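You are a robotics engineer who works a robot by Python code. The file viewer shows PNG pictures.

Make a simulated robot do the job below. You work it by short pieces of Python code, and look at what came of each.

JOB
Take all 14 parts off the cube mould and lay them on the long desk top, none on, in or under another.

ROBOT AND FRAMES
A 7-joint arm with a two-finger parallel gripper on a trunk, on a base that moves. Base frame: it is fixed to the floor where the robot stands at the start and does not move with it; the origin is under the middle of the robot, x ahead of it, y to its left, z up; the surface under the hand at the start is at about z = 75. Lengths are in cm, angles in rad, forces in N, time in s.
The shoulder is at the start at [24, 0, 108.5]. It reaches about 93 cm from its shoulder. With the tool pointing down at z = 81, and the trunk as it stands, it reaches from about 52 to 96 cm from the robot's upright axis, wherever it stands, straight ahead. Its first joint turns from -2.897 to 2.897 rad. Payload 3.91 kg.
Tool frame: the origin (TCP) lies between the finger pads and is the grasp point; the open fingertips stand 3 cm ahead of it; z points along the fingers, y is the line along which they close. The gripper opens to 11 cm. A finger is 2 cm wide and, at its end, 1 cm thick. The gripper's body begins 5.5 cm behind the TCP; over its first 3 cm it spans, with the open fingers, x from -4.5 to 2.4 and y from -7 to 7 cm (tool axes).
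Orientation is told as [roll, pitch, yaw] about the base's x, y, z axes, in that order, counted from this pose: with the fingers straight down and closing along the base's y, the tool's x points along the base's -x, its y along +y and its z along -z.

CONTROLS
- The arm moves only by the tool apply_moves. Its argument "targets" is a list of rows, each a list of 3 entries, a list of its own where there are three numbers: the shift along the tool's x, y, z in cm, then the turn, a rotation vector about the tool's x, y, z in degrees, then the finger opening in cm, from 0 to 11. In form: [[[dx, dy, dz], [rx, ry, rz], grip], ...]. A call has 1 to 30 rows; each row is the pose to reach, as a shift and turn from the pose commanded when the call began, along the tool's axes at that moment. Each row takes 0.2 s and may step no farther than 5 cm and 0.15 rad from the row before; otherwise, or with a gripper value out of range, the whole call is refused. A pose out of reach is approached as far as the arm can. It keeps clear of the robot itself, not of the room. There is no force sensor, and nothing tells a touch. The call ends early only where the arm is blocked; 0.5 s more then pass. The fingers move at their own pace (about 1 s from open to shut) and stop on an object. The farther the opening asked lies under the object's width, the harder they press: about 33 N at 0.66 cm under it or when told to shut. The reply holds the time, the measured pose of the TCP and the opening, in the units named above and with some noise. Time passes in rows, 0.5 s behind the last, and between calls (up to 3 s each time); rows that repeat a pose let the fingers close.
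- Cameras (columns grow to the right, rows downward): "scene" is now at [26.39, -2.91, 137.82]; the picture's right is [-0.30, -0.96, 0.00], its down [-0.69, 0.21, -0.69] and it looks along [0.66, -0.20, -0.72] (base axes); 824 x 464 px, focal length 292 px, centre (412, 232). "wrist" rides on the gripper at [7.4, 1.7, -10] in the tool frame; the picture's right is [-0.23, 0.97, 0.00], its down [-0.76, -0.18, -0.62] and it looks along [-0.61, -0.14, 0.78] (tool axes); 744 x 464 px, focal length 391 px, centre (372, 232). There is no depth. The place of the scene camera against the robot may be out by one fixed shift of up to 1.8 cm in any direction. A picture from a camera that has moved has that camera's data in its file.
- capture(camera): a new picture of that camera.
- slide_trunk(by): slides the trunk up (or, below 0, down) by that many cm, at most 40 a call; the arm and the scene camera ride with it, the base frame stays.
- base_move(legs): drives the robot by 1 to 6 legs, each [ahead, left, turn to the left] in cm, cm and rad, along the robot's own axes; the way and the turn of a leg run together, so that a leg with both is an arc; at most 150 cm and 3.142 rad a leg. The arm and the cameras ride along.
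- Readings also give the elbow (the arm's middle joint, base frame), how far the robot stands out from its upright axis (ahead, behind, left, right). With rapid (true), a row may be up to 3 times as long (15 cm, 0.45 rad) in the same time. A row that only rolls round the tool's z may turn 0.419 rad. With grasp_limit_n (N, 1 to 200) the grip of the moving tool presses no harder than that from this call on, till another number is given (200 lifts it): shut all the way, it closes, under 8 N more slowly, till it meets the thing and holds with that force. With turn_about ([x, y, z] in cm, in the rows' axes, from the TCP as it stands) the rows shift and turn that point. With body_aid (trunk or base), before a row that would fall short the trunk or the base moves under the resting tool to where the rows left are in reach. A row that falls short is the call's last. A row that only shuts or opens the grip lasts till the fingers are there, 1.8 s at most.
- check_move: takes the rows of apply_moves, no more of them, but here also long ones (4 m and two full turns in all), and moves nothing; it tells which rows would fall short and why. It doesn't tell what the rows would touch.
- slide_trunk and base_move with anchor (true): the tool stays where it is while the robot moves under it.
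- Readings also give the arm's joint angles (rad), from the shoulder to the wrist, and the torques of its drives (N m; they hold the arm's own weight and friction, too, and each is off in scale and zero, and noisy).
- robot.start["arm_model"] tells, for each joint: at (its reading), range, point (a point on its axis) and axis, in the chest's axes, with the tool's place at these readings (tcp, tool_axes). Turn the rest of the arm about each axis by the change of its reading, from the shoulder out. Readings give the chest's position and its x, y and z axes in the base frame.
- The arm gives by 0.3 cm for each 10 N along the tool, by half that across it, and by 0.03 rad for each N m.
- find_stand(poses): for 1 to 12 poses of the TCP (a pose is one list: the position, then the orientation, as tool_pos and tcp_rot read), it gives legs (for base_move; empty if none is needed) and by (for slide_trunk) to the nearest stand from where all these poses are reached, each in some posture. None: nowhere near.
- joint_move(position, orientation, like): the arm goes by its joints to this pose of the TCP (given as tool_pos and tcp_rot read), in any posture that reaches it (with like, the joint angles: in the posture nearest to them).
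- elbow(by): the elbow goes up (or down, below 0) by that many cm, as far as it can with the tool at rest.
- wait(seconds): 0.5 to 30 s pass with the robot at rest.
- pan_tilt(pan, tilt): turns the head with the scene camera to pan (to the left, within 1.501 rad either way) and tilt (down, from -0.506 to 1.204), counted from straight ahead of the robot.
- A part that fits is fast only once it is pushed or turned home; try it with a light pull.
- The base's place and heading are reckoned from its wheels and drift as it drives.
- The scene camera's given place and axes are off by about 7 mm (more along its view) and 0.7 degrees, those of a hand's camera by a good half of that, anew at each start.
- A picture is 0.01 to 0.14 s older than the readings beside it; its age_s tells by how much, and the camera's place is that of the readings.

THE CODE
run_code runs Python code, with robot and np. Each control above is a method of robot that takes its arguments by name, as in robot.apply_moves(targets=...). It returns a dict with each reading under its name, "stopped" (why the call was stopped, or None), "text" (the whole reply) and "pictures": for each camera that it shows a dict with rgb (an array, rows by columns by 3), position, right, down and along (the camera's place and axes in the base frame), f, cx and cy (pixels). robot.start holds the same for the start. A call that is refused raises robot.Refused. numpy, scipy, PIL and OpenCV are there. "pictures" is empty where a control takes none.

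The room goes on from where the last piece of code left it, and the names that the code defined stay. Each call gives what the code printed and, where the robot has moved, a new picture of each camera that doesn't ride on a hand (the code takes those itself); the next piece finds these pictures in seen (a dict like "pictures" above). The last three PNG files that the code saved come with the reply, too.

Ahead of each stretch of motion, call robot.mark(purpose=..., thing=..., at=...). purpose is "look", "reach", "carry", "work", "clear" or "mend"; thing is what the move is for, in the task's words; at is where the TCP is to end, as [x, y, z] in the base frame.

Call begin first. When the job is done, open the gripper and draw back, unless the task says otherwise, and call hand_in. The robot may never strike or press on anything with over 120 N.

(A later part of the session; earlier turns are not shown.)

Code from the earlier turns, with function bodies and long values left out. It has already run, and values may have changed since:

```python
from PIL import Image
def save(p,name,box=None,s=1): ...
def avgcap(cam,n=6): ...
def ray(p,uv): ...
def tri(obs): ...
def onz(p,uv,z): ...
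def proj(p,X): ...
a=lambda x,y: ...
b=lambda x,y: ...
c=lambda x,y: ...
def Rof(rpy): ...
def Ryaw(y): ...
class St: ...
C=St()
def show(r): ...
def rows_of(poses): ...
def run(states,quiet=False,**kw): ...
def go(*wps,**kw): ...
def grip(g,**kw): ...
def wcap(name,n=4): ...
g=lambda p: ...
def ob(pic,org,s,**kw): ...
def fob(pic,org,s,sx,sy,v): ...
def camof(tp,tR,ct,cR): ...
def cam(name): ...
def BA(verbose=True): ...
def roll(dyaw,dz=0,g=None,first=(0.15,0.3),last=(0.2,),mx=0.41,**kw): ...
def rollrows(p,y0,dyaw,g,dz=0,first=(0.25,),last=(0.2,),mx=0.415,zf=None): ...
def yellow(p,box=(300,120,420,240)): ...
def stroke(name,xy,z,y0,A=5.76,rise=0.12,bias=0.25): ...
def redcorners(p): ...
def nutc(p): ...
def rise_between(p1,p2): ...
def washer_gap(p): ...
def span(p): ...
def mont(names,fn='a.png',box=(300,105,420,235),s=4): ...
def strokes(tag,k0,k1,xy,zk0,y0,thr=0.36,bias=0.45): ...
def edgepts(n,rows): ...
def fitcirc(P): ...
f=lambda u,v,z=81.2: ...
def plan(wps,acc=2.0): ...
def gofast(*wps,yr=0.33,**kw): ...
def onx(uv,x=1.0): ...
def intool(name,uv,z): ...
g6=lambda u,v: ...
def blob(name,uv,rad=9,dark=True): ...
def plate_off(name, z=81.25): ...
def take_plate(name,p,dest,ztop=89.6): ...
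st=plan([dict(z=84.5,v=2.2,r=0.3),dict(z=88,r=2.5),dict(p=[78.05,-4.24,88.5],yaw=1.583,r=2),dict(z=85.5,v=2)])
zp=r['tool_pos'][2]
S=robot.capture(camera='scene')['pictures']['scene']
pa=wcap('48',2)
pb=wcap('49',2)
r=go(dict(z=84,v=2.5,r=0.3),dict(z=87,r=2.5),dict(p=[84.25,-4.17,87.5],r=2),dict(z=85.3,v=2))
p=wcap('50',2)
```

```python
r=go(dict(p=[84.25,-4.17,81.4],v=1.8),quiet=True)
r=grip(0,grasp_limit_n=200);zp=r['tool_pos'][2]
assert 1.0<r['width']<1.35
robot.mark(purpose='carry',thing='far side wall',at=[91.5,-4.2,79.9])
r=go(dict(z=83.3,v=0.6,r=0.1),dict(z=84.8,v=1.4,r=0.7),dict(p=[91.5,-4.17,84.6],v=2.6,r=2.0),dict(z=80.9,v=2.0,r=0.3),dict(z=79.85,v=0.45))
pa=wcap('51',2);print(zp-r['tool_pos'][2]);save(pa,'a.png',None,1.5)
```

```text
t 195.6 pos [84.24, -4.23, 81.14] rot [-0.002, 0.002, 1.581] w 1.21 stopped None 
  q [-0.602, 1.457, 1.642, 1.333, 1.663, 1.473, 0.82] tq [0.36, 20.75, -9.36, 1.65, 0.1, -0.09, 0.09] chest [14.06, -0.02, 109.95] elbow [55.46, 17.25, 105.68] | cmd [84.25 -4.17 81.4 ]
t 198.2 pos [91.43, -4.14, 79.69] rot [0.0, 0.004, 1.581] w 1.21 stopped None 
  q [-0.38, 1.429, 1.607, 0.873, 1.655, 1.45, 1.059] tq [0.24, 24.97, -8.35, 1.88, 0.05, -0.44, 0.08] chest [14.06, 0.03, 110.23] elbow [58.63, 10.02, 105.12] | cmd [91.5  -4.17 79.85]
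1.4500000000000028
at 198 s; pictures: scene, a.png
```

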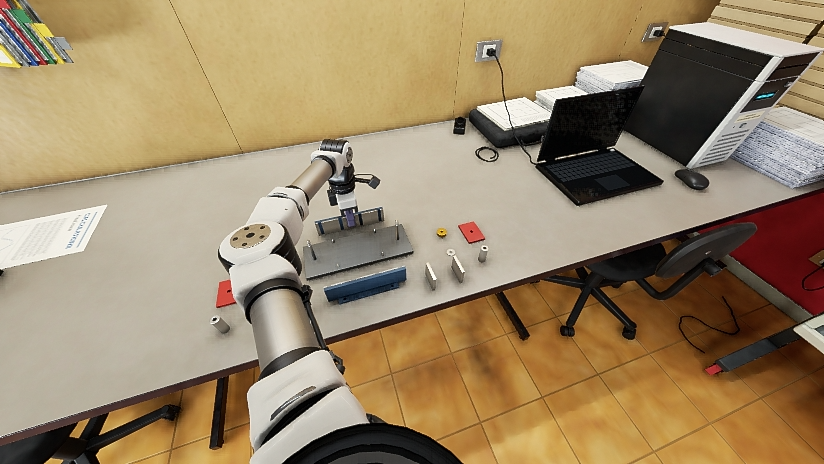

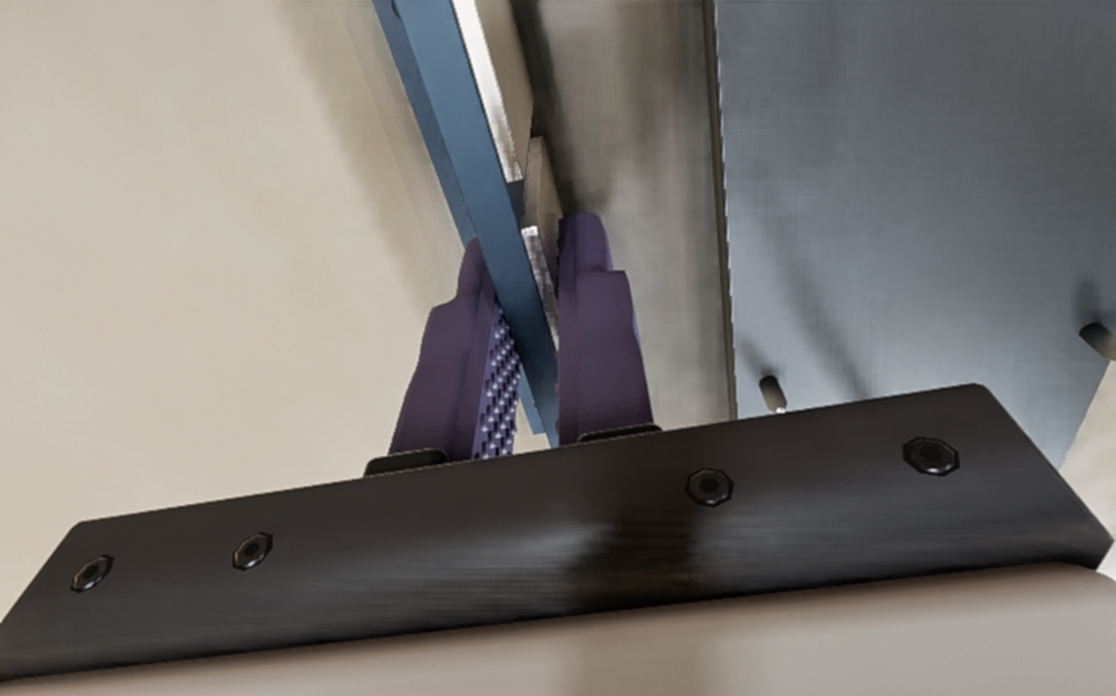

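```python
robot.mark(purpose='clear',thing='far side wall',at=[70,10,103])
grip(3.4)
r=go(dict(z=85,v=2.5,r=0.3),dict(z=91,g=6,r=4),dict(p=[70,10,103],g=11))
S=avgcap('scene');save(S,'a.png',(190,180,520,360),4.5)
p=wcap('52',2);save(p,'b.png',None,2)
```

```text
t 199.0 pos [91.46, -4.18, 79.81] rot [-0.002, 0.004, 1.581] w 3.37 stopped None 
  q [-0.377, 1.428, 1.607, 0.869, 1.655, 1.449, 1.061] tq [-0.27, 22.36, -7.12, 2.44, -0.01, 0.08, 0.04] chest [14.02, 0.03, 110.22] elbow [58.61, 9.89, 104.77] | cmd [91.5  -4.17 79.85]
t 201.8 pos [70.07, 10.1, 103.07] rot [-0.005, -0.004, 1.581] w 10.82 stopped None 
  q [-1.162, 1.745, 1.346, 1.85, 1.342, 1.733, 0.836] tq [0.37, 15.92, -9.48, -0.15, -0.13, 0.16, 0.12] chest [14.05, 0.02, 109.8] elbow [41.16, 31.19, 116.71] | cmd [ 70.  10. 103.]
at 202 s; pictures: scene, a.png, b.png
```

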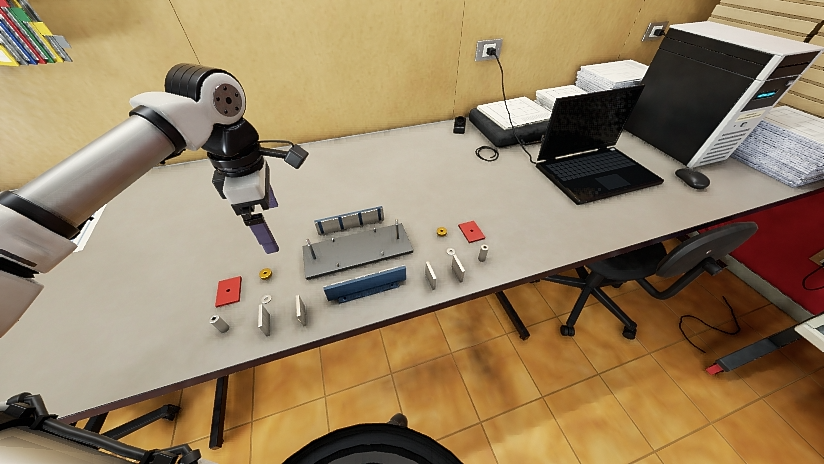

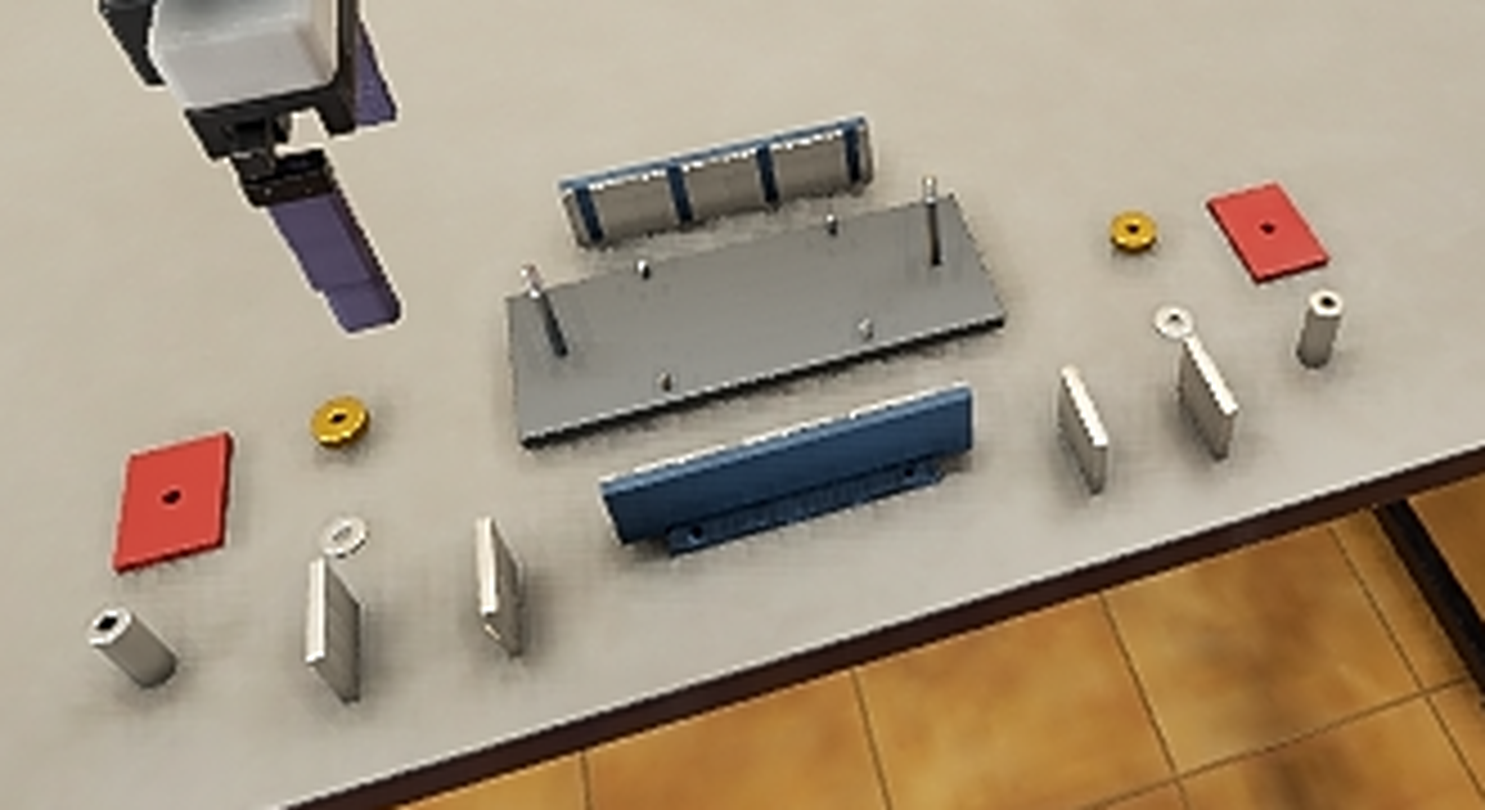

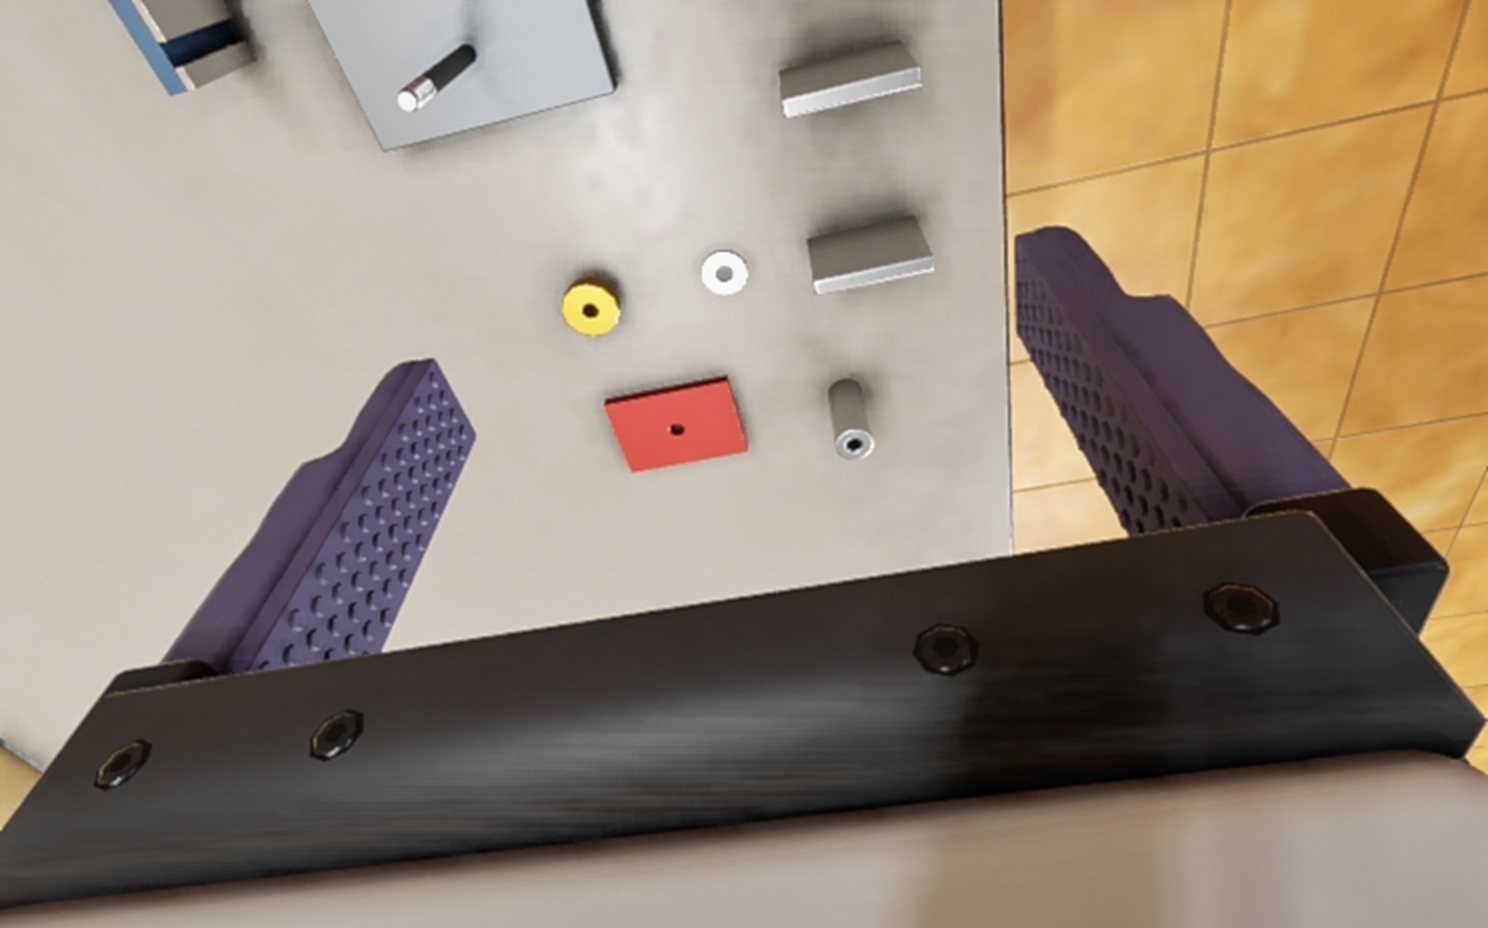

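Request:
hand_in()

```text
Handed in.
```

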